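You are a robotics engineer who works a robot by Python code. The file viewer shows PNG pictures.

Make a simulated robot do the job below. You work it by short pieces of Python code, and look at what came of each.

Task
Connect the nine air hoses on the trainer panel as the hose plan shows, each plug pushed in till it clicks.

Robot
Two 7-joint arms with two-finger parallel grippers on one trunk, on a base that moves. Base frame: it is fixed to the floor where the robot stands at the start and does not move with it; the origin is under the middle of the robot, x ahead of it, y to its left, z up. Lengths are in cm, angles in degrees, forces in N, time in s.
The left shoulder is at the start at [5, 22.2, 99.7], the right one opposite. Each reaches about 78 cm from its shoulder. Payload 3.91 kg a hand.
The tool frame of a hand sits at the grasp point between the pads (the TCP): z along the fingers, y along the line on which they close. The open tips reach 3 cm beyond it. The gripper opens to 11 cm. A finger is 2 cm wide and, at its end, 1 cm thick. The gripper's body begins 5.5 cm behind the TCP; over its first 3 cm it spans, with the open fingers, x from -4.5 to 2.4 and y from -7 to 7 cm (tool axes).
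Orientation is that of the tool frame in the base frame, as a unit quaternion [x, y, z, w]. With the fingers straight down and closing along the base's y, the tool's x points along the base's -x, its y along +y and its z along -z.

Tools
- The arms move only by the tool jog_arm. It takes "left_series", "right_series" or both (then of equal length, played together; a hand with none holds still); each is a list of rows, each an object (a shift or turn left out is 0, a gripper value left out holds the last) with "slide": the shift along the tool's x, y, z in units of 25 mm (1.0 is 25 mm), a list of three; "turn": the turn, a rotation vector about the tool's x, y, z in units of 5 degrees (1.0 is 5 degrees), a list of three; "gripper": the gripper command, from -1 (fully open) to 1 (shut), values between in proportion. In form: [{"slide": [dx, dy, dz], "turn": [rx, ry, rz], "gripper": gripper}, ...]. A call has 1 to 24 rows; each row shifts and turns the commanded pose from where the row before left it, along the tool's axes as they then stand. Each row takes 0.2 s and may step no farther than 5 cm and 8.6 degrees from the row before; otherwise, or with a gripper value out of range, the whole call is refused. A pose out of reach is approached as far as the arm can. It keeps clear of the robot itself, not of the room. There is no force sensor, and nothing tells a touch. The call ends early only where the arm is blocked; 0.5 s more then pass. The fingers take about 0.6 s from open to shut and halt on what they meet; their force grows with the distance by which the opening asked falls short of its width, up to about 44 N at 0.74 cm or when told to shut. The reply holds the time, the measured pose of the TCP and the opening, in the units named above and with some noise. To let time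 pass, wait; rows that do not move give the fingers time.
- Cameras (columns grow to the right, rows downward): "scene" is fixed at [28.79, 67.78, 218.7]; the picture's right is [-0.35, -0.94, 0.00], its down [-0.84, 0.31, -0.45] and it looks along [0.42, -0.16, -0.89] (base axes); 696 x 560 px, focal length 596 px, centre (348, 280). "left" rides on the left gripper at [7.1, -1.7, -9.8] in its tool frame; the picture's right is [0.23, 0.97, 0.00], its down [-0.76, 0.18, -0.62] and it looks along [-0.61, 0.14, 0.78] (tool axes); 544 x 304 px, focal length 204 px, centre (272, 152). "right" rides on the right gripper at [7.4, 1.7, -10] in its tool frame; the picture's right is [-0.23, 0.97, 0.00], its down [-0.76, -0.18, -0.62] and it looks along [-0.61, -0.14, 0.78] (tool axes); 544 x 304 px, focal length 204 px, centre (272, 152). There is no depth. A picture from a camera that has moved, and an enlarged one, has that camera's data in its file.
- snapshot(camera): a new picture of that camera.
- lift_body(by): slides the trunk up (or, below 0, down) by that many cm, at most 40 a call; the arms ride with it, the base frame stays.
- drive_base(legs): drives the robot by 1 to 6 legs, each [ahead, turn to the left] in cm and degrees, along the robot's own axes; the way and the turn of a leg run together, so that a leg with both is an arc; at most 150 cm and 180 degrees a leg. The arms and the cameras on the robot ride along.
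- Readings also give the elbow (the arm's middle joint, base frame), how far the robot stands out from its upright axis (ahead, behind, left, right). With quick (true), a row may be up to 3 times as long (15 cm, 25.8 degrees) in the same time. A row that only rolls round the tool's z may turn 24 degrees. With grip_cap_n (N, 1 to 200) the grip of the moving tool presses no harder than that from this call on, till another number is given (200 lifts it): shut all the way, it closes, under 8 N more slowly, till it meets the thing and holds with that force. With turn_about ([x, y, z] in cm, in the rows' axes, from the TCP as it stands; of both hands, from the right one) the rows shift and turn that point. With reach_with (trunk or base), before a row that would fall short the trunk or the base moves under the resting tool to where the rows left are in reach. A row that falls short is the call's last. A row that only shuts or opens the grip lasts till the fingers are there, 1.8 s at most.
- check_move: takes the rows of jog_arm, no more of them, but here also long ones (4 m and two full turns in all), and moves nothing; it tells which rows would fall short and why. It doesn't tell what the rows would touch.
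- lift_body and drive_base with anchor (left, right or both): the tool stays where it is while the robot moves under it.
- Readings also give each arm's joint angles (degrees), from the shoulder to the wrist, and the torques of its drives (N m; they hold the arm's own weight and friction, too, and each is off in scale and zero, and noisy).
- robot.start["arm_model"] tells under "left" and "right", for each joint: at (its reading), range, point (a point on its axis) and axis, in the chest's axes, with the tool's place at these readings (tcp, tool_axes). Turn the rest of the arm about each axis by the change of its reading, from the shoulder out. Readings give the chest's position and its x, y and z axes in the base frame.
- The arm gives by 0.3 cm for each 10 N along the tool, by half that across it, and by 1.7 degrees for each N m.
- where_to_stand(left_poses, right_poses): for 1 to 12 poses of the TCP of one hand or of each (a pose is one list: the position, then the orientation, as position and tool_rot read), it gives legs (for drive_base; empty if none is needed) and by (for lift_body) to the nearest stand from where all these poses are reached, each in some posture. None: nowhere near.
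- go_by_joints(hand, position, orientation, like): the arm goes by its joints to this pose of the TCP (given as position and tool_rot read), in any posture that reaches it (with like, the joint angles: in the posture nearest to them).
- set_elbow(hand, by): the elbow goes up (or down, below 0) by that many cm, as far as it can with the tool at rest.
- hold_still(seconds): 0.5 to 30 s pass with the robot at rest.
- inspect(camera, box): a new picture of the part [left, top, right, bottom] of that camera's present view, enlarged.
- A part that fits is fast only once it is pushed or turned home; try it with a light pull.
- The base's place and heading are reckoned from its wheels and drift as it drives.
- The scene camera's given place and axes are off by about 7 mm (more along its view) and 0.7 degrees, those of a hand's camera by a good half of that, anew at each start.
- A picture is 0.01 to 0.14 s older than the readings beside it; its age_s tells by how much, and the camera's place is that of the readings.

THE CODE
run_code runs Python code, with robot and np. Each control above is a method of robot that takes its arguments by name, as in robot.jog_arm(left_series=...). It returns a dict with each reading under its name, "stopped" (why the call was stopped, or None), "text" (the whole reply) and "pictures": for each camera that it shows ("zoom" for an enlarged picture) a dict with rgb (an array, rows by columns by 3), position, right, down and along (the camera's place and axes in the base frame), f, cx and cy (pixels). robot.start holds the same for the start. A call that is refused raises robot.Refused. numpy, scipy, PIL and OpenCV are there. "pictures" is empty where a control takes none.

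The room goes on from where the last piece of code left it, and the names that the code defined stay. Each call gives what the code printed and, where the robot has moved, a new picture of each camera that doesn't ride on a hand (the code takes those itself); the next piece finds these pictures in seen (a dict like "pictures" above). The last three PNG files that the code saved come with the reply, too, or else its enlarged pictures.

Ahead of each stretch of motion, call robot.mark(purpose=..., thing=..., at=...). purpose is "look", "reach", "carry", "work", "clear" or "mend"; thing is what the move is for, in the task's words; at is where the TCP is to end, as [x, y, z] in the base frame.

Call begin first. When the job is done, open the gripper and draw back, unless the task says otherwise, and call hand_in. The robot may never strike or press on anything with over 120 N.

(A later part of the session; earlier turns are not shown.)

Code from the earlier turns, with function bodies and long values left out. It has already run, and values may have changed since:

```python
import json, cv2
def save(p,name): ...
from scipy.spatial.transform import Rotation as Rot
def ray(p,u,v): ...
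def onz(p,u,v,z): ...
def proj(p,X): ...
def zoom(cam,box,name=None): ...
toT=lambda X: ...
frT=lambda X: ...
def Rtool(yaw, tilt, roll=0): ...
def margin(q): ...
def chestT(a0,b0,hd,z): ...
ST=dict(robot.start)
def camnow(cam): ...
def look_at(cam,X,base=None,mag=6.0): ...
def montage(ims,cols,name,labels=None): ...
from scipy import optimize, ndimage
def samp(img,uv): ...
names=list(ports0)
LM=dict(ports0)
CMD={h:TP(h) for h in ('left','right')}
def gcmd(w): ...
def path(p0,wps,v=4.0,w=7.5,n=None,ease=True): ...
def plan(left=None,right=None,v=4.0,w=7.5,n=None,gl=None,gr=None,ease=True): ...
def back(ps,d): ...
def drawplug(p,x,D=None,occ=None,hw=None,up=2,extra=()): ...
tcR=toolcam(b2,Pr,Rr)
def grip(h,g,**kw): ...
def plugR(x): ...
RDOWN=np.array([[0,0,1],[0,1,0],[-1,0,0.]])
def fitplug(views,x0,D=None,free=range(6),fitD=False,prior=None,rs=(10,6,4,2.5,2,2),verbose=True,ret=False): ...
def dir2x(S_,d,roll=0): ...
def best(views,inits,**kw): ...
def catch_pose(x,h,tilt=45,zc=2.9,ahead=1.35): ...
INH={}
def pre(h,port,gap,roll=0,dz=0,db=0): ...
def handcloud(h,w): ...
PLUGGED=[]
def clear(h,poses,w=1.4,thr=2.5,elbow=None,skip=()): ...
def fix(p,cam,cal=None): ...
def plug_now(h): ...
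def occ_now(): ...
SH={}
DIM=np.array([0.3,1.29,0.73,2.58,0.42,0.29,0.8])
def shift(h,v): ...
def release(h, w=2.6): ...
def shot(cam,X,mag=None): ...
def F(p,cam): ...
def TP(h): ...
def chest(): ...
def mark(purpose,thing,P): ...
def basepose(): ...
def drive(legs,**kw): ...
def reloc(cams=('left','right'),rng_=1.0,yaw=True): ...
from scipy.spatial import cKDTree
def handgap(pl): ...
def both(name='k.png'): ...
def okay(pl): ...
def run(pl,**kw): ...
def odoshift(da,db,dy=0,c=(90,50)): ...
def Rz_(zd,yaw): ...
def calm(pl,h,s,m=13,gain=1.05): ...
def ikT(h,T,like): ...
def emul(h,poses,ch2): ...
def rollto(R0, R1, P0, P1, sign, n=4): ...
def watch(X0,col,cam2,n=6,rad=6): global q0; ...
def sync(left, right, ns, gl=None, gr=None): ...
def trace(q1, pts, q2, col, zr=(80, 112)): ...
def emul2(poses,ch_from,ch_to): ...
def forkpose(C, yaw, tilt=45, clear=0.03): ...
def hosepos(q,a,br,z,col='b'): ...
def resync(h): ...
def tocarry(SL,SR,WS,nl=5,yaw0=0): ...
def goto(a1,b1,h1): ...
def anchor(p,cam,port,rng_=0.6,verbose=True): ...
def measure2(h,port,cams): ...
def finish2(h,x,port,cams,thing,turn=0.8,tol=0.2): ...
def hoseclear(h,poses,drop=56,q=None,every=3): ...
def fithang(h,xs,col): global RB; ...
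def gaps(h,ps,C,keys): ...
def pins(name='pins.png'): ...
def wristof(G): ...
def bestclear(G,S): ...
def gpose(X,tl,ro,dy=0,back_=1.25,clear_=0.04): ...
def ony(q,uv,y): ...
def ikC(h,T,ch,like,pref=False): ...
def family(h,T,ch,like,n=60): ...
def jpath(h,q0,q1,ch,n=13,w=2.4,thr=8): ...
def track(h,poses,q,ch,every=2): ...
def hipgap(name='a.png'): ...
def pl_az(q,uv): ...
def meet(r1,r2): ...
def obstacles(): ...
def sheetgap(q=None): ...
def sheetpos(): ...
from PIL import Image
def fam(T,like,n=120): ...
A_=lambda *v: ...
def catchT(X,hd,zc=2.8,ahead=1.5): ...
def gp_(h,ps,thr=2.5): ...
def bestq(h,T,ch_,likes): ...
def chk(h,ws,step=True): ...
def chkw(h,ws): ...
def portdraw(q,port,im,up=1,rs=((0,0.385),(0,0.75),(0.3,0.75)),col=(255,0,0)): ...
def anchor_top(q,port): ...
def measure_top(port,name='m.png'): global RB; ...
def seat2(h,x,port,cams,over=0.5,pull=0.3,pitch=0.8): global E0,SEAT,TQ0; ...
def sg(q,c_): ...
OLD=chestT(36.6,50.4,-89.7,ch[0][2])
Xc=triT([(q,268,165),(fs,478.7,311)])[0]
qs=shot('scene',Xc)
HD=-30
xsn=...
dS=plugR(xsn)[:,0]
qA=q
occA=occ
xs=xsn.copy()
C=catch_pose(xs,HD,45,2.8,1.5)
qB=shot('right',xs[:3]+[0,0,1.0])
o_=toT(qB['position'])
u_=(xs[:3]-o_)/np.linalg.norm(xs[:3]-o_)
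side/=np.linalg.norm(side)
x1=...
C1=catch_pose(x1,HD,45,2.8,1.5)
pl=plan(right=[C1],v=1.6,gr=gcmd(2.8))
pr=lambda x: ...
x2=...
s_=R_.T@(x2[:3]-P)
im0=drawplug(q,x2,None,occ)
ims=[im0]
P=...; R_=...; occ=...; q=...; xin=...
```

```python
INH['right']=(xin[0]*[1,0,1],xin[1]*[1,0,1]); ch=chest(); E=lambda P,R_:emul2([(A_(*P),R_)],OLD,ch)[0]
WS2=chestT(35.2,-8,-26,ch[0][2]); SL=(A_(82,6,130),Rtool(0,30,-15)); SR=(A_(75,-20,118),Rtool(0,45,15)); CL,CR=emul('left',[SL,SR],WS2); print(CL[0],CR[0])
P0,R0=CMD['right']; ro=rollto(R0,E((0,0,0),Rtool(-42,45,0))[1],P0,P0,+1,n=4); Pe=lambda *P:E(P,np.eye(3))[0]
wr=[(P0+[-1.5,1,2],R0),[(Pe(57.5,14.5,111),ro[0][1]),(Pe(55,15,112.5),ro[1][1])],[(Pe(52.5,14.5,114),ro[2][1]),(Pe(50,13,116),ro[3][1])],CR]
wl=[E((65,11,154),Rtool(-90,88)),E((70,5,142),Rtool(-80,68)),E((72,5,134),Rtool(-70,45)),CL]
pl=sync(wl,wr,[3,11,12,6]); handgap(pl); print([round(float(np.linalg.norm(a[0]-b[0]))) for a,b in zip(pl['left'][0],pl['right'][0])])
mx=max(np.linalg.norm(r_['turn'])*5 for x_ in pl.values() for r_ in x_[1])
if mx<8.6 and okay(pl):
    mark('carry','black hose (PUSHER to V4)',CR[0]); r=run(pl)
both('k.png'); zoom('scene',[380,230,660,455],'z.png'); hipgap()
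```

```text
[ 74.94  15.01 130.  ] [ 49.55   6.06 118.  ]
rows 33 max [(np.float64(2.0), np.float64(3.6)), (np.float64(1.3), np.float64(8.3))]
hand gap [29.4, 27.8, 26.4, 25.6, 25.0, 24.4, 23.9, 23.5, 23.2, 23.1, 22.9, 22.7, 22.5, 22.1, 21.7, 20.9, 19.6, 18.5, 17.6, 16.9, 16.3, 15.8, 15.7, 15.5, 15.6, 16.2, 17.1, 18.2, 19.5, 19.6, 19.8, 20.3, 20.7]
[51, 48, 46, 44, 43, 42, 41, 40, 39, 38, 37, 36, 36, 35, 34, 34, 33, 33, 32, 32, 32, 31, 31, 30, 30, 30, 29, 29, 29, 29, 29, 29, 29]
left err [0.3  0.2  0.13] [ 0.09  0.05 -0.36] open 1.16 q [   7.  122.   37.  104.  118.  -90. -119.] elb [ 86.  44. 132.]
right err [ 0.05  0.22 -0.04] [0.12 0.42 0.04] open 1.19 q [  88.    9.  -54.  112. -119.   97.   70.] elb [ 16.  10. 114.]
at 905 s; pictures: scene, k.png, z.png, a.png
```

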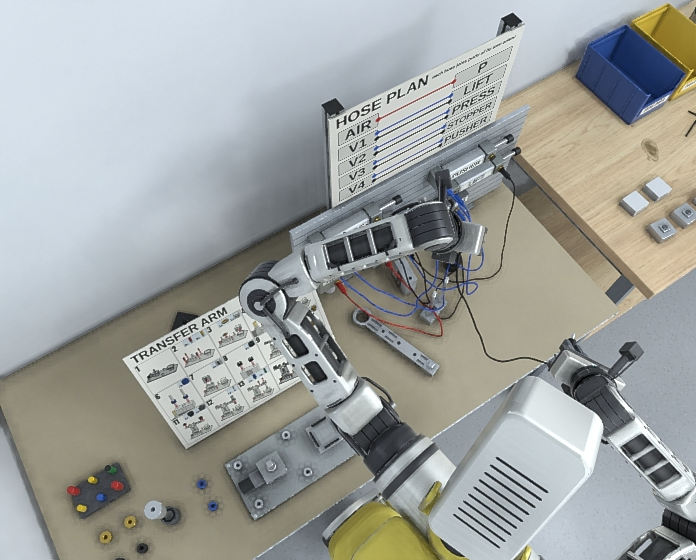

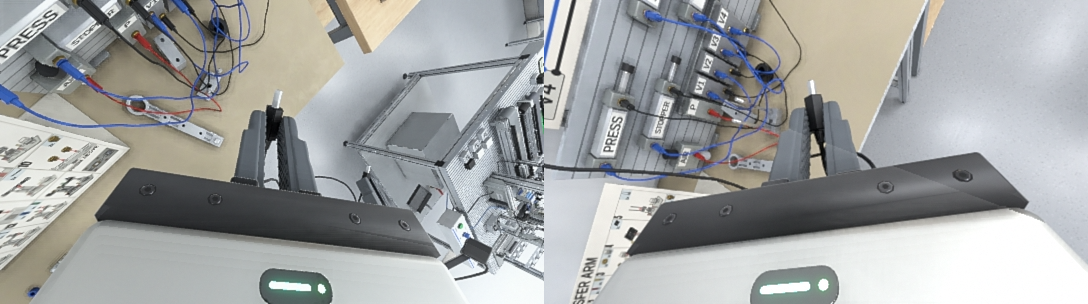

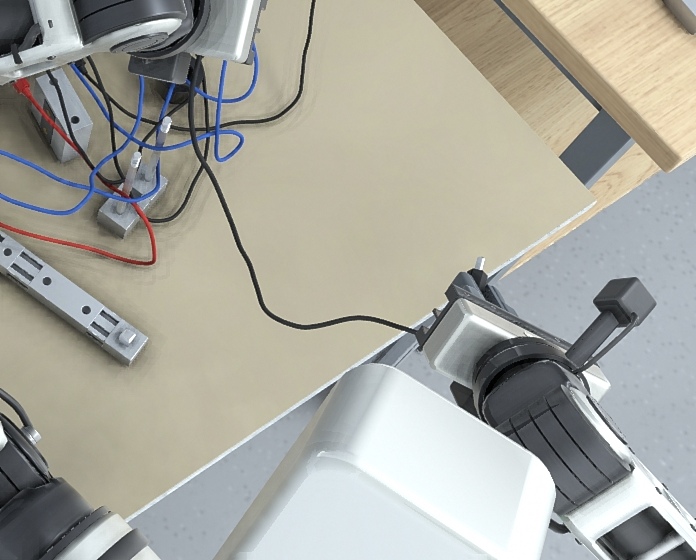

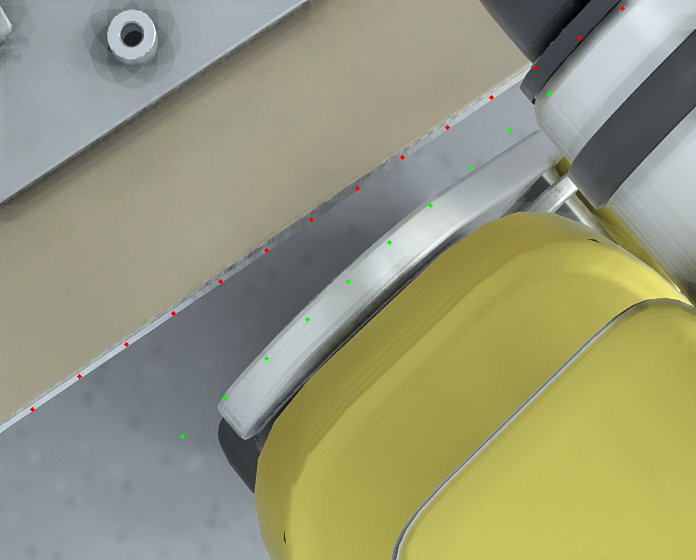

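```python
P,R_=TP('left'); occ=occ_now(); S_,d=plug_now('left'); RB=R_@np.array([[.966,0,-.259],[0,1,0],[.259,0,.966]]); q=shot('left',S_-d*0.8,3.5)
ini=[]
for pt in (-12,0,12):
    Rp=Rot.from_rotvec(R_[:,1]*np.radians(pt)).as_matrix(); piv=S_-d*1.5
    ini+=[dir2x(piv+Rp@d*1.5+R_[:,2]*dz,Rp@d,r_) for r_ in (0,30) for dz in (-0.3,0,0.3)]
x=best([(q,occ)],ini,rs=(16,12,8,5,3,2,2),prior=lambda x:[(R_.T@plugR(x)[:,0])[1]/0.02]); s=R_.T@(x[:3]-P); dd=R_.T@plugR(x)[:,0]; print(s,dd,np.degrees(np.arctan2(dd[2],dd[0])))
q2=shot('right',S_-d*0.8,6)
Image.fromarray(np.hstack([cv2.resize(q['rgb'],(716,400),interpolation=cv2.INTER_CUBIC),drawplug(q,x,None,occ)])).save('k.png'); RB=np.eye(3)
print(proj(F(camnow('right'),'right'),frT(S_)))
```

```text
best [ 76.    11.78 126.5   -0.16   7.82 -18.58] d [ 0.59 -0.8   0.12] scores [np.float64(29.1), np.float64(29.1), np.float64(28.9), np.float64(28.3), np.float64(28.2), np.float64(28.0), np.float64(28.0), np.float64(28.0), np.float64(27.9), np.float64(27.9), np.float64(27.9), np.float64(27.7), np.float64(27.5), np.float64(27.5), np.float64(27.4), np.float64(27.2), np.float64(26.4), np.float64(26.3)]
[0.91 0.32 4.96] [ 0.92 -0.    0.39] 22.82493477475102
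Traceback (most recent call last):
  File "code342", line 7, in <module>
    q2=shot('right',S_-d*0.8,6)
  File "code70", line 6, in shot
    p=look_at(cam,o+dd*20,base,mag or (6 if cam=='scene' else float(np.clip(dist/4.4,3,6)))); return F(p,cam)
                                                                                                     ~^^^^^^^
  File "code84", line 4, in F
    q=fix(p,cam)
  File "code54", line 4, in fix
    Rc=np.stack([p['right'],p['down'],p['along']],1).astype(float)
                 ~^^^^^^^^^
TypeError: 'NoneType' object is not subscriptable
at 905 s; pictures: 2325_zoom.png
```

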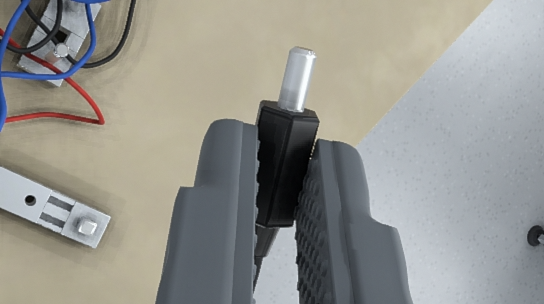

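```python
RB=R_@np.array([[.966,0,-.259],[0,1,0],[.259,0,.966]]); ims=[]; o_=toT(q['position']); u_=(x[:3]-o_)/np.linalg.norm(x[:3]-o_)
for zt in (3.2,3.6,4.0,4.5):
    t=(zt-s[2])/(R_[:,2]@u_); outs=[]
    for pt in (12,16,20,24):
        dd_=R_@A_(np.cos(np.radians(pt)),0,np.sin(np.radians(pt)))
        for r_ in (0,30):
            outs.append(fitplug([(q,occ)],dir2x(x[:3]+u_*t,dd_,r_),verbose=False,ret=True,rs=(10,6,4,2,2),prior=lambda x:[(R_.T@plugR(x)[:,0])[1]/0.02,((R_.T@(x[:3]-P))[2]-zt)/0.01]))
    outs.sort(key=lambda t:-t[2]); x_=outs[0][0]; dd=R_.T@plugR(x_)[:,0]; print(zt,R_.T@(x_[:3]-P),round(np.degrees(np.arctan2(dd[2],dd[0])),1),round(x_[5]),round(outs[0][2],1)); ims.append(drawplug(q,x_,None,None))
montage(ims,4,'k.png'); RB=np.eye(3)
```

```text
3.2 [1.59 0.09 3.2 ] 4.5 26 24.6
3.6 [1.44 0.14 3.6 ] 9.1 29 25.1
4.0 [1.28 0.21 4.  ] 11.6 30 26.3
4.5 [1.09 0.26 4.5 ] 18.0 -23 26.7
at 905 s; pictures: k.png
```

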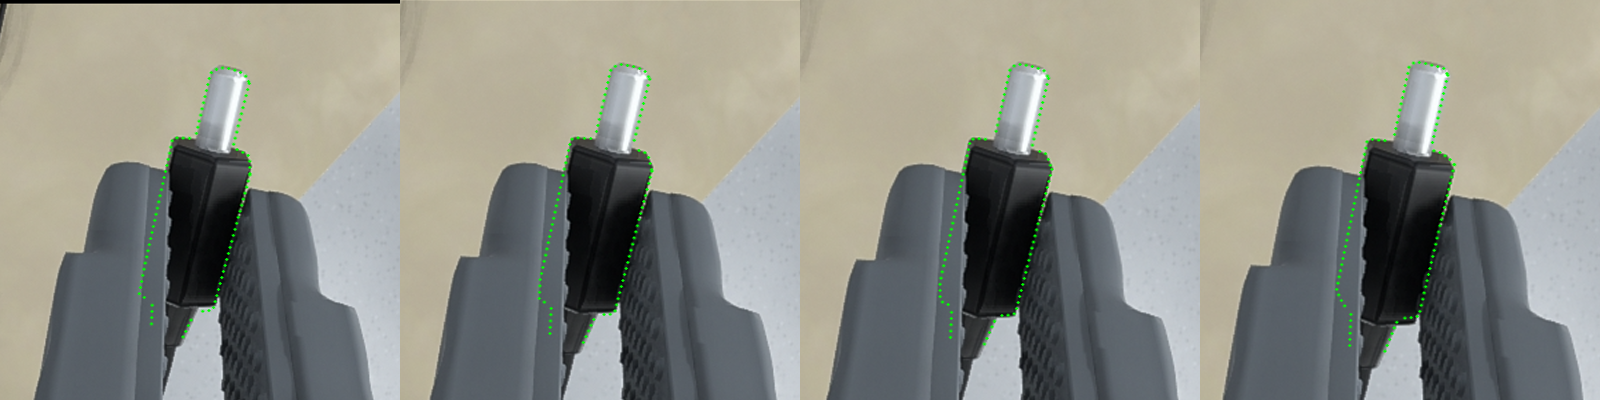

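```python
INH['left']=(A_(1.45,0,3.45),A_(0.974,0,0.225))
q=F(zoom('scene',[470,330,586,423]),'scene'); im=q['rgb'].copy()
for a_ in range(52,72,2):
    for b_ in range(-38,-18,2): cv2.circle(im,tuple(np.int32(proj(q,frT([a_,b_,0])))),2,(255,0,0) if (a_,b_)==(60,-28) else (0,255,0),-1)
Image.fromarray(im).save('k.png')
fs=F(camnow('scene'),'scene'); c_=chestT(35.35,-5.9,-24.66,0)
for uv,z in (((470,492),7.5),((459,470),7.5),((478,523),7.5),((459,490),12)):
    X=toT(onz(fs,*uv,z)); v=c_[1].T@(X-c_[0]); print(np.round(X,1),np.round(v[:2],1),round(float(np.hypot(*v[:2])),1))
```

```text
[41.1 11.2  7.5] [-1.9 17.9] 18.0
[48.8  9.9  7.5] [ 5.6 20. ] 20.8
[31.9 15.   7.5] [-11.8  17.5] 21.2
[43.5 14.9 12. ] [-1.2 22.3] 22.4
at 905 s; pictures: k.png
```

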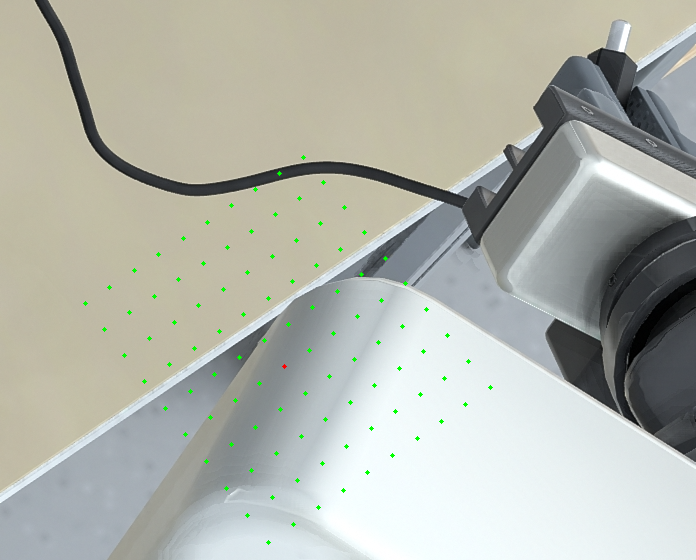

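```python
b0,Rb=basepose(); hd=np.degrees(np.arctan2(Rb[1,0],Rb[0,0])); print(b0,hd)
legs=[[0,round(float(-89.8-hd),1)],[16,-2.7],[round(float(b0[1]+7.8-16),1),0],[0,66.3]]; print(legs)
mark('carry','black hose (PUSHER to V4)',SR[0]); r=drive(legs); print(r['stopped'])
reloc(rng_=1.8); reloc(rng_=0.7); ch=chest(); print(CMD['left'][0],CMD['right'][0],ch[0],np.degrees(np.arctan2(ch[1][1,0],ch[1][0,0])),ST['left_opening']); both('k.png')
```

```text
[36.73 45.58  0.  ] -81.36366212673188
[[0, -8.4], [16, -2.7], [37.4, 0], [0, 66.3]]
base [34.46 -7.65] -26.1 out [43.8, 29.3, 54.0, 32.2]
None
reloc [('r', 'V4k')] [0.73 0.31] 0.05 [-0. -0. -0.  0.  0.  0.] rms 0.12
reloc [] [0. 0.] 0.0 [0. 0. 0. 0. 0. 0.] rms 0.0
[ 81.47   6.39 130.  ] [ 73.98 -19.49 117.92] [ 34.4   -7.79 114.67] -26.162172717276007 1.16
at 912 s; pictures: scene, k.png
```

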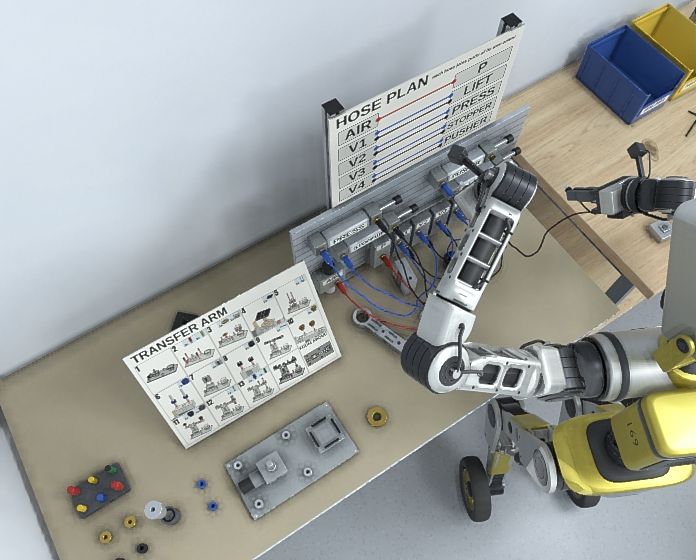

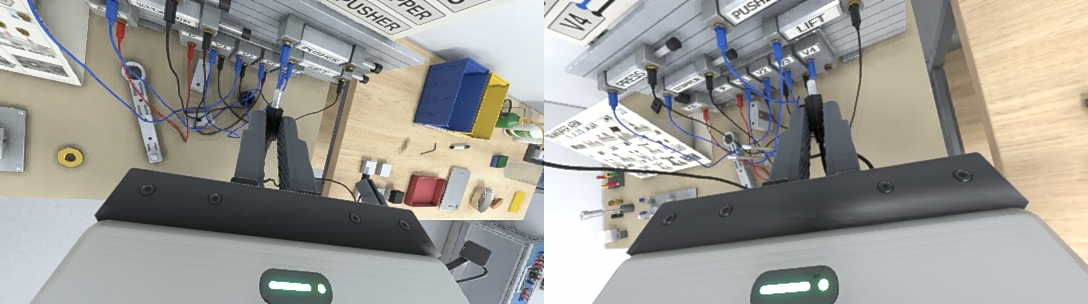

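```python
odoshift(0.73,0.31,0,c=(97,-12)); ims=[]
for cam,X in (('right',A_(95,-8,96)),('left',A_(95,-6,103))):
    q=shot(cam,X,2.2); im=cv2.resize(q['rgb'],None,fx=2,fy=2,interpolation=cv2.INTER_CUBIC)
    for k in names: portdraw(q,k,im,2,rs=((0.05,0.8),),col=(0,255,0))
    ims.append(im)
Image.fromarray(np.vstack(ims)).save('k.png'); reloc(rng_=0.7)
```

```text
reloc [('l', 'PUSHk'), ('r', 'V4k')] [0.05 0.16] -0.09 [-0.03  0.14 -0.11  0.03 -0.14 -0.02] rms 0.62
at 912 s; pictures: k.png
```

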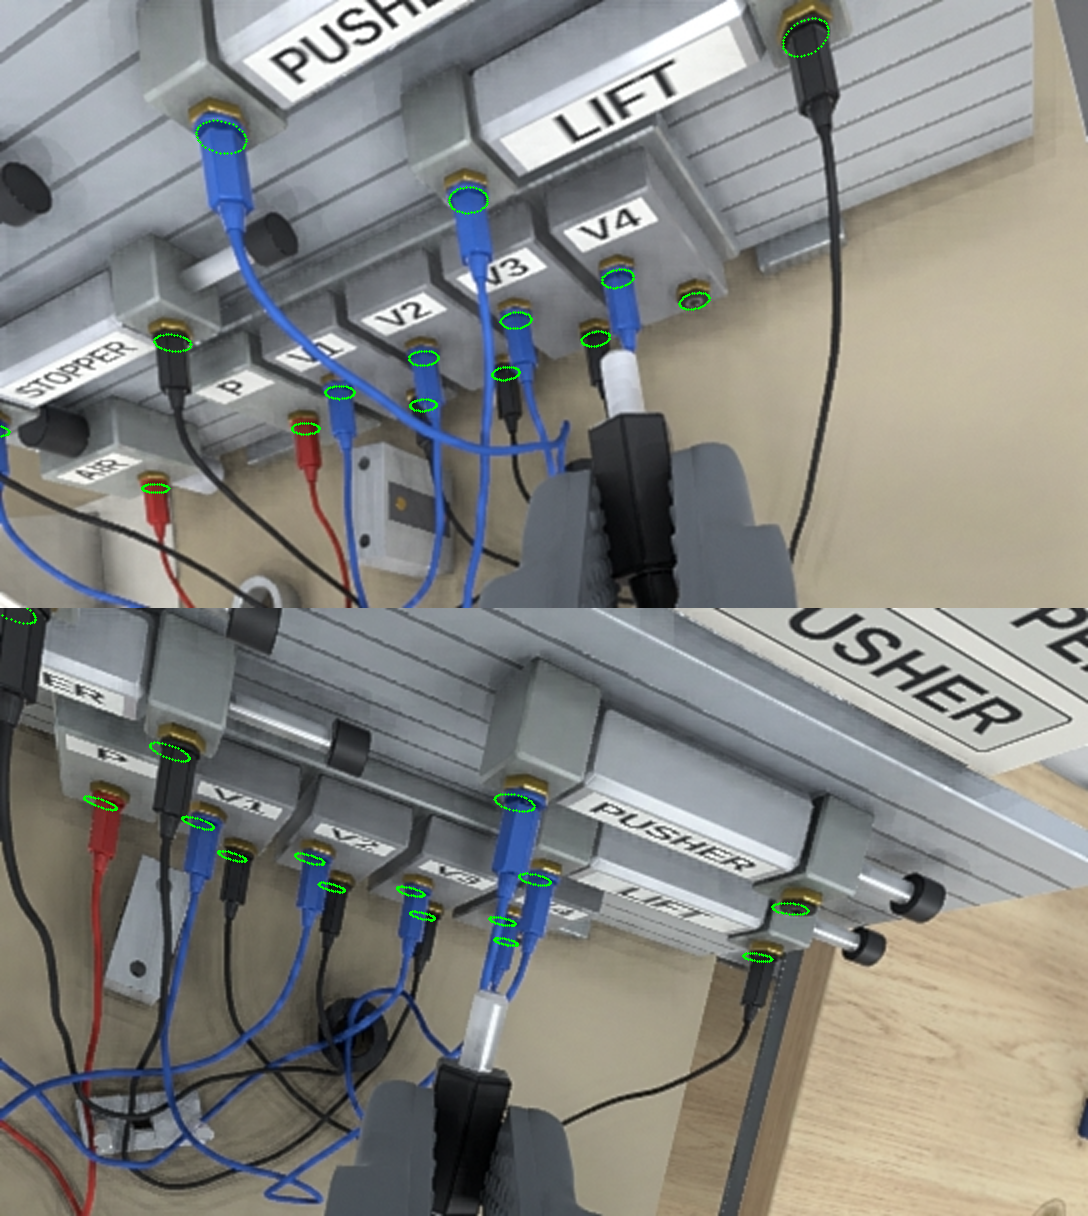

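```python
qR=shot('right',A_(88,-12,88),1.8); qL=shot('left',A_(88,-12,88),2.2); qS=shot('scene',A_(88,-12,88))
ims=[]
for q in (qR,qL): ims.append(cv2.resize(q['rgb'],None,fx=1.6,fy=1.6,interpolation=cv2.INTER_CUBIC))
Image.fromarray(np.vstack(ims)).save('k.png'); save(qS,'z.png')
O=obstacles(); keys=list(O); qr=np.array(ST['right_joint angles']); ch=chest()
for ro in (8,14,20):
    tg=[pre('right','V4k',8,ro,dz=8,db=-1.5),pre('right','V4k',1.4,ro),pre('right','V4k',-2.3,ro)]
    print(ro,gp_('right',pre('right','V4k',-1.29,ro),2.5),chkw('right',tg),np.round(ikC('right',tg[-1],ch,[66,-12,-80,52,-143,44,56])[0]))
```

```text
8 {'finger-panel': 1.6, 'finger-ports': 0.7, 'finger-plugV4b': 0.6} ok [  67.  -19.  -83.   45. -145.   47.   54.]
14 {'finger-panel': 1.6, 'finger-ports': 0.7, 'finger-plugV4b': 0.5, 'cam-plugLIFTk': 2.0} ok [  66.  -17.  -81.   47. -143.   44.   54.]
20 {'finger-panel': 1.6, 'finger-ports': 0.6, 'finger-plugV4b': 0.5, 'cam-plugLIFTk': 0.9} ok [  64.  -15.  -79.   49. -139.   41.   54.]
at 912 s; pictures: scene, k.png, z.png
```

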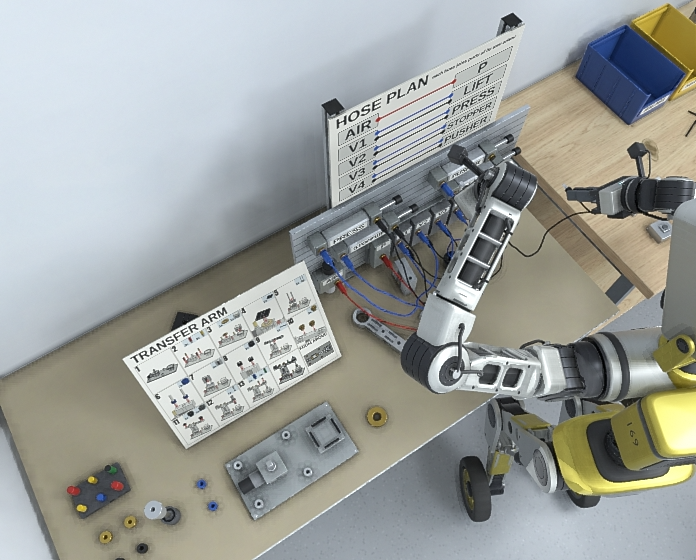

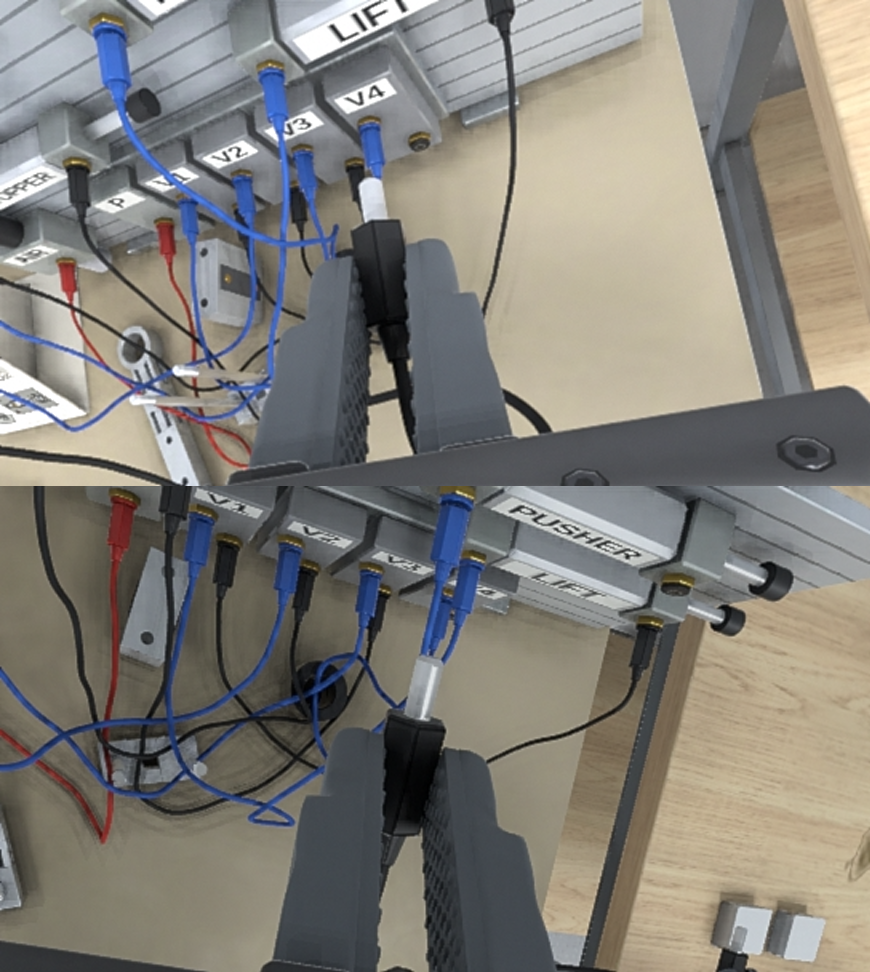

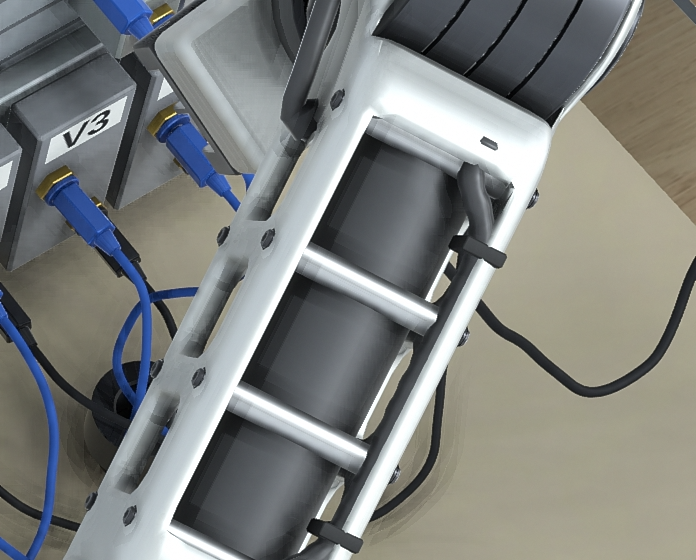

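```python
wr=[pre('right','V4k',9,15,dz=12,db=-2),pre('right','V4k',5,15,dz=3,db=-0.7),pre('right','V4k',1.4,15)]
LV=(A_(81,-6,123),Rtool(0,30,-18))
pl=plan(left=[LV],right=wr,v=3.0); print(len(pl['left'][0])); clear('right',pl['right'][0],1.3,2.5); handgap(pl)
if okay(pl):
    mark('carry','black plug into V4',wr[-1][0]); r=run(pl)
    x,views=measure2('right','V4k',('right','left','scene')); both('k.png')
```

```text
13
right clear: {'finger-plugV4b': (2.43, 12)}
hand gap [20.3, 19.6, 18.4, 17.4, 16.8, 16.3, 16.1, 16.5, 16.7, 16.7, 16.8, 16.5, 16.5]
left err [-0.1  -0.03  0.07] [ 0.1  -0.11 -0.03] open 1.16 q [ -7. 136.  41. 116. 117. -67. -97.] elb [ 62.  24. 137.]
right err [ 0.05  0.06 -0.03] [ 0.09  0.12 -0.08] open 1.19 q [  62.   -9.  -80.   64. -149.   51.   61.] elb [ 50. -36. 101.]
  right ring 70 0.385 shift [0.05 0.1  0.07]
  left ring 25 0.388 shift [ 0.08  0.16 -0.02]
  scene ring -1 0.418 shift [-0.07  0.61 -0.36]
  dropped scene
best [ 94.73 -11.52  85.33  -0.71  -1.26 -13.4 ] d [ 1.   -0.01 -0.02] scores [np.float64(27.1), np.float64(26.3)]
tip-port [-1.27  0.13 -0.23] in tool [ 1.17 -0.04  4.01] [0.69 0.02 0.72]
best [ 94.73 -11.52  85.33  -0.71  -1.26 -13.35] d [ 1.   -0.01 -0.02] scores [np.float64(27.1), np.float64(26.8), np.float64(26.1)]
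tip-port [-1.27  0.13 -0.23] in tool [ 1.17 -0.04  4.01] [0.69 0.02 0.72]
at 915 s; pictures: scene, m.png, k.png
```

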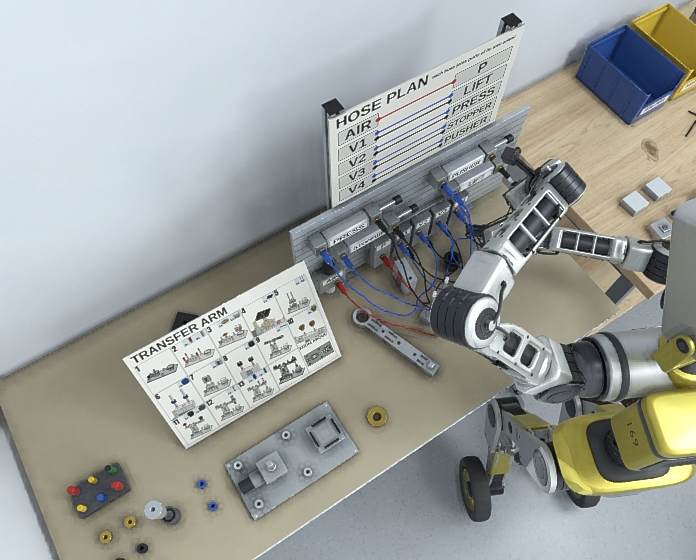

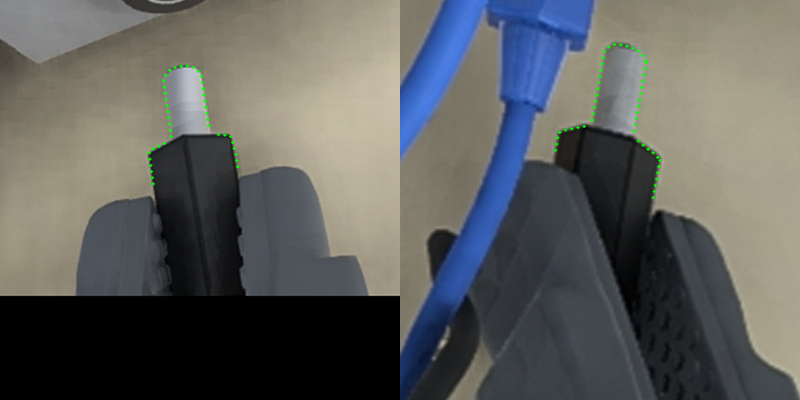

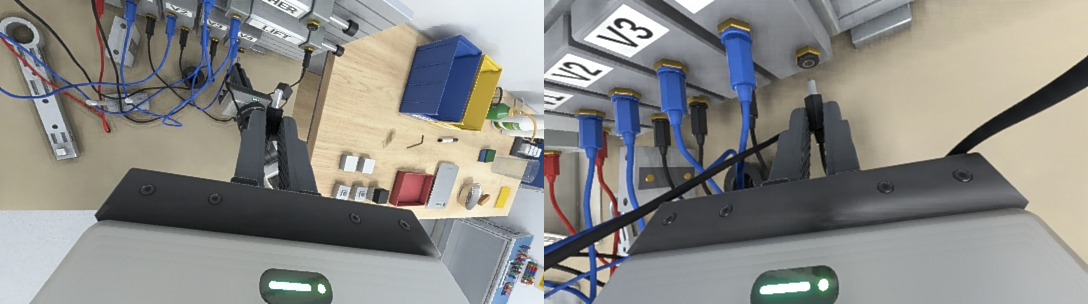

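```python
x,ok=finish2('right',x,'V4k',('right','left'),'black plug into V4',turn=0.6)
```

```text
right err [ 0.12  0.04 -0.01] [ 0.01 -0.18 -0.02] open 1.19 q [  62.  -10.  -80.   62. -149.   49.   60.] elb [ 50. -36. 102.]
  right ring 58 0.39 shift [ 0.15 -0.05  0.06]
  left ring 20 0.385 shift [-0.04  0.18 -0.05]
best [ 95.63 -11.54  85.6   -0.07  -0.49 -13.84] d [ 1.   -0.   -0.01] scores [np.float64(29.8), np.float64(29.3)]
tip-port [-0.36  0.12  0.06] in tool [ 1.09 -0.18  3.95] [0.69 0.01 0.72]
best [ 95.63 -11.54  85.6   -0.02  -0.54 -13.73] d [ 1.   -0.   -0.01] scores [np.float64(29.9), np.float64(29.5), np.float64(28.7)]
tip-port [-0.36  0.13  0.05] in tool [ 1.09 -0.18  3.95] [0.69 0.01 0.72]
right err [-0.76  0.21  0.11] [ 0.11  0.7  -0.01] open 1.19 q [  64.  -14.  -79.   53. -144.   46.   55.] elb [ 51. -34. 103.]
push lag [-0.89  0.16  0.11] F [16.33  1.67  0.57]
right err [ 0.42  0.17 -0.05] [ 0.07 -0.35  0.11] open 1.19 q [  63.  -13.  -80.   56. -147.   46.   57.] elb [ 51. -35. 102.]
pull lag [ 0.3   0.13 -0.05] F [-8.5  -2.21  3.44]
latched True
at 919 s; pictures: scene, m0.png, m.png
```

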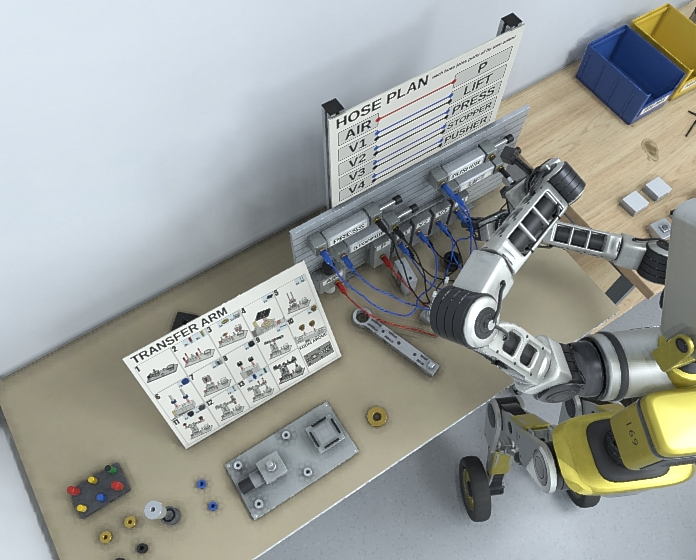

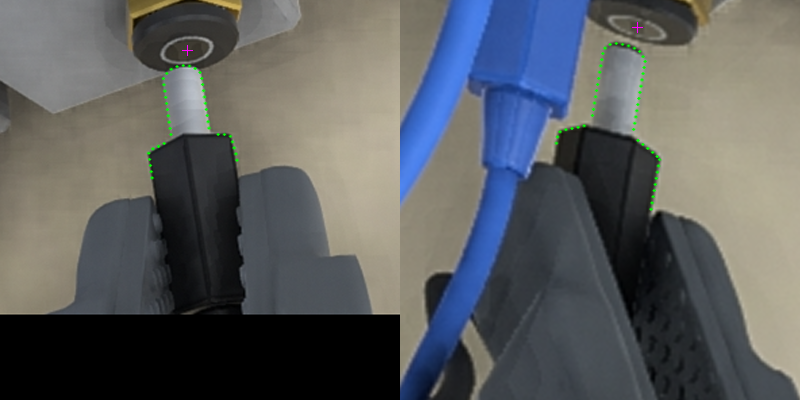

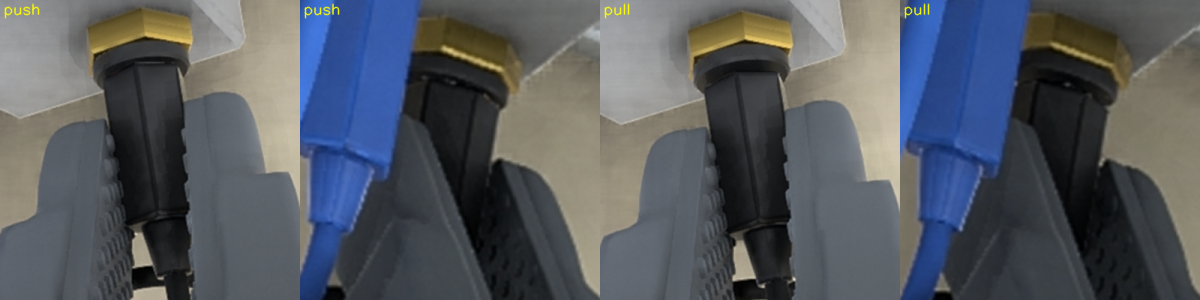

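```python
mark('clear','black plug in V4',A_(80,-28,108)); release('right',2.2); PLUGGED.append('V4k'); O=obstacles(); keys=list(O)
ch=chest(); qr=np.array(ST['right_joint angles']); tcr=fix(tcR,'right'); Rc_=np.stack([tcr['right'],tcr['down'],tcr['along']],1)
PL=pre('left','PUSHk',2.0,-26); Cl=np.vstack(list(handcloud('left',1.3).values()))@PL[1].T+PL[0]; res=[]
for yaw in (15,25,35,45):
    for tl in (50,60,70):
        for rl in (0,15,30):
            for P in ((88,-27,107),(86,-28,108),(90,-28,106),(86,-25,107),(90,-30,108)):
                T=(A_(*P),Rtool(yaw,tl,rl)); cam=T[0]+T[1]@tcr['position']; uv=[]
                for X in (LM['PUSHk'],LM['PUSHk']-[6.5,0,0]):
                    v=(T[1]@Rc_).T@(X-cam); uv.append((272+204*v[0]/v[2],152+204*v[1]/v[2]))
                uv=np.array(uv)
                if uv[:,0].min()<15 or uv[:,1].min()<12 or uv[:,1].max()>165 or uv[:,0].max()>225: continue
                q,e=ikC('right',T,ch,[80,10,-75,100,-130,70,60])
                if e>0.05 or margin(q)<8: continue
                dv=LM['PUSHk']-[2,0,0]-cam; dist=np.linalg.norm(dv); dv/=dist; Cr=np.vstack(list(handcloud('right',2.2).values()))@T[1].T+T[0]
                res.append((round(abs(dv@PL[1][:,1]),2),yaw,tl,rl,P,np.round(cam),round(dist),np.round(uv).tolist(),np.round(q),round(float(cKDTree(Cl).query(Cr[::3])[0].min()),1),gp_('right',T,4)))
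res.sort(key=lambda t:-t[0])
for r_ in res[:10]: print(r_)
```

```text
right err [ 0.03  0.16 -0.01] [ 0.07 -0.35  0.11] open 2.15 q [  63.  -13.  -80.   55. -146.   46.   56.] elb [ 51. -35. 102.]
(np.float64(0.99), 35, 50, 30, (90, -30, 108), array([ 91., -38., 118.]), 24, [[202.0, 29.0], [186.0, 93.0]], array([ 80.,  12., -59.,  56., -74.,  68., -12.]), 8.5, {})
(np.float64(0.98), 25, 50, 30, (90, -30, 108), array([ 90., -38., 118.]), 25, [[191.0, 54.0], [180.0, 115.0]], array([ 79.,  17., -61.,  67., -82.,  60.,   3.]), 8.6, {})
(np.float64(0.98), 35, 50, 30, (90, -28, 106), array([ 91., -36., 116.]), 22, [[192.0, 16.0], [174.0, 90.0]], array([ 78.,  12., -60.,  58., -75.,  65., -11.]), 7.0, {})
(np.float64(0.98), 45, 60, 30, (90, -28, 106), array([ 91., -37., 115.]), 22, [[219.0, 16.0], [191.0, 83.0]], array([ 75.,  12., -57.,  56., -68.,  64., -24.]), 6.8, {})
(np.float64(0.97), 25, 50, 30, (90, -28, 106), array([ 90., -36., 116.]), 22, [[181.0, 41.0], [169.0, 112.0]], array([ 77.,  16., -62.,  69., -84.,  57.,   5.]), 7.0, {})
(np.float64(0.97), 35, 50, 15, (90, -30, 108), array([ 90., -36., 119.]), 23, [[184.0, 17.0], [158.0, 83.0]], array([ 82.,  16., -64.,  65., -83.,  63., -12.]), 8.8, {})
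(np.float64(0.97), 35, 60, 30, (90, -30, 108), array([ 90., -39., 117.]), 25, [[213.0, 52.0], [193.0, 108.0]], array([ 75.,  17., -58.,  66., -75.,  56., -10.]), 8.5, {})
(np.float64(0.97), 45, 60, 15, (90, -30, 108), array([ 89., -37., 118.]), 24, [[217.0, 22.0], [181.0, 76.0]], array([ 78.,  16., -60.,  62., -73.,  60., -28.]), 8.6, {})
(np.float64(0.96), 15, 50, 30, (90, -30, 108), array([ 89., -38., 118.]), 25, [[182.0, 78.0], [177.0, 138.0]], array([ 78.,  19., -63.,  75., -94.,  54.,  21.]), 8.7, {})
(np.float64(0.96), 25, 50, 15, (90, -30, 108), array([ 89., -36., 119.]), 24, [[167.0, 41.0], [148.0, 107.0]], array([ 82.,  18., -66.,  73., -93.,  58.,   5.]), 8.9, {})
at 920 s; pictures: scene
```

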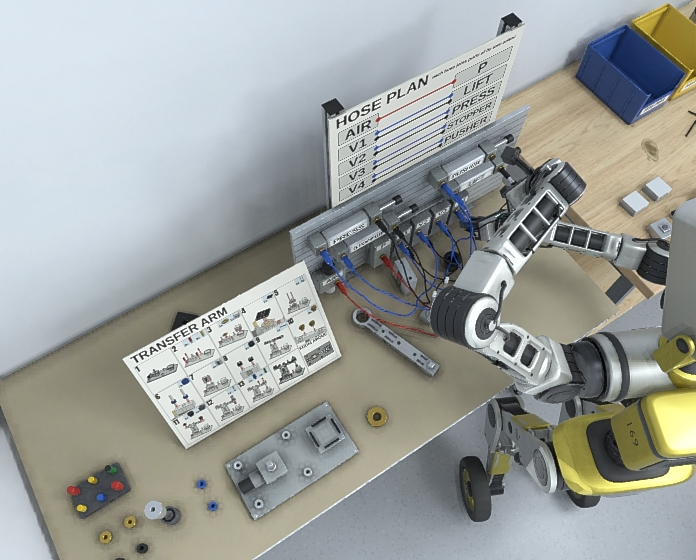

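```python
RV=(A_(86,-29,108),Rtool(22,52,20))
wr=[shift('right',[-2.6,-0.7,2.4]),(A_(84,-16,94),Rtool(0,45,18)),(A_(81,-24,103),Rtool(10,48,20)),RV]
pl=plan(right=wr,v=3.2); print(len(pl['right'][0])); clear('right',pl['right'][0],2.2,2.5); handgap(pl); track('right',pl['right'][0],qr,ch,every=4)
if okay(pl): run(pl)
both('k.png')
```

```text
12
right clear: {'finger-ports': (1.96, 0), 'finger-plugV4b': (0.77, 0), 'finger-plugV4k': (0.45, 0), 'cam-plugLIFTk': (2.48, 0)}
hand gap [15.6, 14.8, 15.2, 16.0, 16.4, 15.9, 16.1, 16.4, 16.8, 17.4, 18.6, 19.3]
   0 [ 92. -13.  88.] [  64.  -10.  -80.   61. -147.   49.   59.] 0.0 (11.4, 'plugLIFTk', array([ 57., -34., 102.]))
   4 [ 84. -17.  95.] [  65.    9.  -76.   97. -144.   64.   67.] 0.0 (20.5, 'table', array([ 53., -44., 103.]))
   8 [ 82. -25. 104.] [  75.   26.  -70.  105. -119.   57.   50.] 0.0 (25.9, 'panel', array([ 49., -51., 108.]))
   11 [ 86. -29. 108.] [ 82.  27. -71.  88. -94.  51.  20.] 0.0 (22.9, 'panel', array([ 49., -52., 112.]))
right err [-0.2   0.03  0.03] [ 0.16 -0.24  0.15] open 2.15 q [  75.   24.  -61.   89. -100.   57.   19.] elb [ 42. -52. 108.]
at 923 s; pictures: scene, k.png
```

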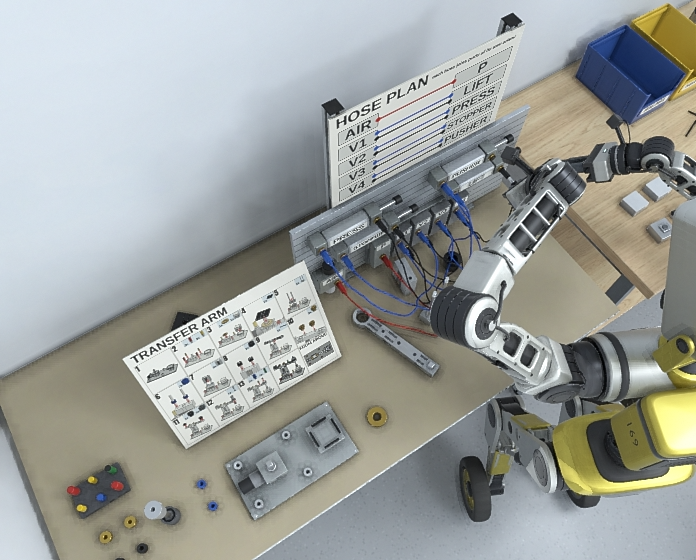

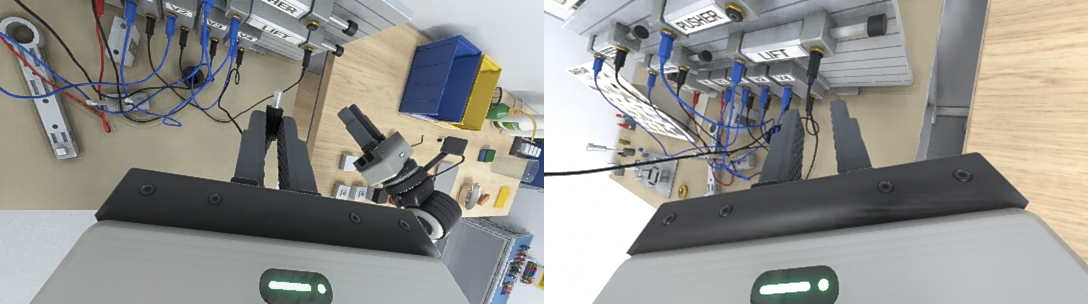

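```python
ql=np.array(ST['left_joint angles']); ch=chest()
for ro in (-26,-30):
    wl=[pre('left','PUSHk',7,ro,dz=6,db=3),pre('left','PUSHk',2.5,ro)]
    print(ro,chkw('left',path(CMD['left'],wl,4,7.5,10,False)+[pre('left','PUSHk',0,ro),pre('left','PUSHk',-2.4,ro)]),gp_('left',pre('left','PUSHk',-1.29,ro),2.5))
ro=-28; wl=[pre('left','PUSHk',7,ro,dz=6,db=3),pre('left','PUSHk',2.5,ro)]
pl=plan(left=wl,v=2.6); clear('left',pl['left'][0],1.3,3.5); handgap(pl)
if okay(pl):
    mark('carry','black plug into PUSHER',wl[-1][0]); r=run(pl)
S_,d=plug_now('left'); q1=shot('left',S_+[0.8,0,0],3); q2=shot('right',S_+[0.8,0,0],4.5)
Image.fromarray(np.vstack([portdraw(q,'PUSHk',cv2.resize(q['rgb'],None,fx=2,fy=2,interpolation=cv2.INTER_CUBIC),2) for q in (q1,q2)])).save('k.png')
```

```text
-26 ok {'finger-panel': 1.5, 'finger-ports': 0.5, 'cam-plan': 0.6}
-30 ok {'finger-panel': 1.5, 'finger-ports': 0.5, 'cam-plan': 0.6}
left clear: {}
hand gap [18.5, 16.9, 15.5, 14.4, 12.9, 11.5, 10.1, 9.1, 8.8]
left err [-0.11  0.    0.11] [ 0.08  0.18 -0.17] open 1.16 q [ -45.  140.   48.   95.  122.  -49. -112.] elb [ 72.  16. 131.]
at 926 s; pictures: scene, k.png
```

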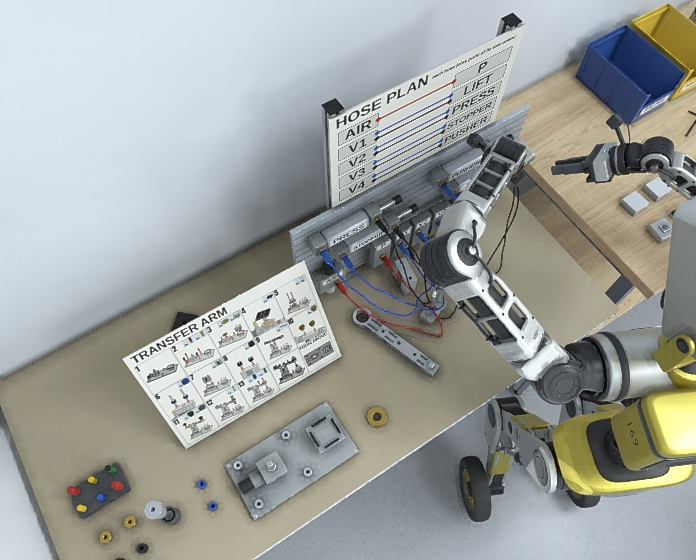

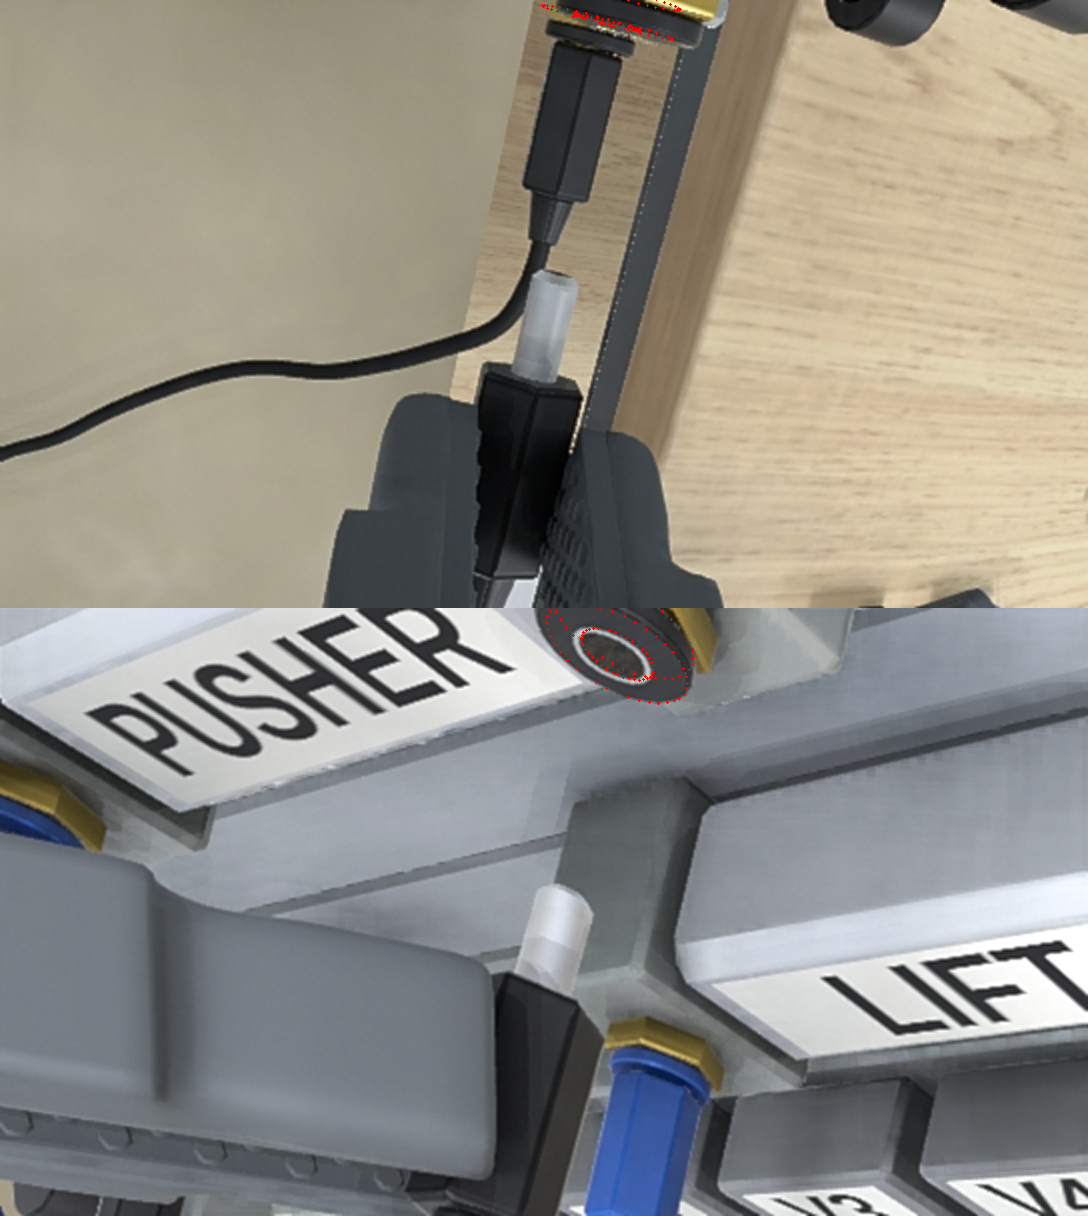

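```python
def anchor_top2(q,port,u):
    # brass nut's middle along u (the direction across the view), from the top camera
    im=q['rgb'].astype(float); br=ndimage.gaussian_filter((im[...,0]-im[...,2])/(im.sum(2)+30),0.6); bs=np.arange(-1.6,1.6,0.01); mids=[]
    for da in (0.45,0.55,0.65):
        v=samp(br,proj(q,frT(LM[port]+[da,0,0]+bs[:,None]*u)))>0.16; lab,n=ndimage.label(v); k=lab[len(bs)//2]
        if k:
            i=np.where(lab==k)[0]; mids.append(((bs[i[0]]+bs[i[-1]])/2,bs[i[-1]]-bs[i[0]]))
    print('  top',np.round(mids,2).tolist()); good=[m[0] for m in mids if 1.65<m[1]<2.1]; return np.median(good) if good else None
def measure_k(port='PUSHk',name='m.png',du=None,sd=0.08,pts=(-6,0,6)):
    global RB
    RB=np.eye(3); occ=occ_now(); S_,d=plug_now('left'); P,R_=TP('left')
    qa=shot('left',LM[port]+[-0.8,0,0],3); v=LM[port]-toT(qa['position']); u=np.cross([1,0,0],v); u/=np.linalg.norm(u)
    m=anchor_top2(qa,port,u); m=du if m is None else m; print('  u',u,'shift',m)
    q1=shot('left',S_+[0.0,0,0],3); sh=frT(-m*u)-frT([0,0,0]); q1['position']=q1['position']+sh; SH['left']=sh
    base=camnow('right'); fb=F(base,'right'); o,dd=ray(base,*proj(fb,frT(LM[port]-[1,0,0]))); p=look_at('right',o+dd*20,base,4); qq,ok=anchor(p,'right',port); SH['right']=qq['position']-F(p,'right')['position']
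    q2=shot('right',S_-[0.3,0,0],3.5); q2['position']=q2['position']+SH['right']; views=[(q1,occ),(q2,occ)]; ini=[]
    for pt in pts:
        Rp=Rot.from_rotvec(R_[:,1]*np.radians(pt)).as_matrix()
        ini+=[dir2x(S_+R_[:,2]*dz-m*u,Rp@d,r_) for r_ in (0,30) for dz in (-0.15,0.1,0.35)]
    x=best(views,ini,rs=(14,10,6,4,3,2,2),prior=lambda x:(plugR(x)[:,0]-d)/sd); dd=R_.T@plugR(x)[:,0]
    print('tip-port',x[:3]+plugR(x)[:,0]*DIM[1]-LM[port],'in tool',R_.T@(x[:3]-P),dd,'tilt',np.degrees(np.arctan2(dd[2],dd[0])).round(1))
    montage([drawplug(q,x,None,occ if i==0 else None,extra=[LM[port]]) for i,(q,_) in enumerate(views)],2,name); return x,m
x,m=measure_k(du=0.15)
```

```text
top [[-0.27, 1.69], [-0.27, 1.67], [-0.27, 1.68]]
  u [ 0.    0.82 -0.57] shift -0.2749999999999989
  right ring 70 0.385 shift [ 0.04 -0.05 -0.03]
best [ 93.25 -16.06 107.25  -1.13  -1.33  -0.41] d [ 1.   -0.02 -0.02] scores [np.float64(33.4), np.float64(33.4), np.float64(33.3), np.float64(33.3), np.float64(33.3), np.float64(33.3), np.float64(32.2), np.float64(29.6), np.float64(28.6), np.float64(27.6), np.float64(21.6), np.float64(21.6), np.float64(21.4), np.float64(19.5), np.float64(19.5), np.float64(18.1), np.float64(17.1), np.float64(15.2)]
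tip-port [-2.75  0.07 -0.18] in tool [ 1.29 -0.2   3.59] [0.97 0.01 0.25] tilt 14.5
at 926 s; pictures: m.png
```

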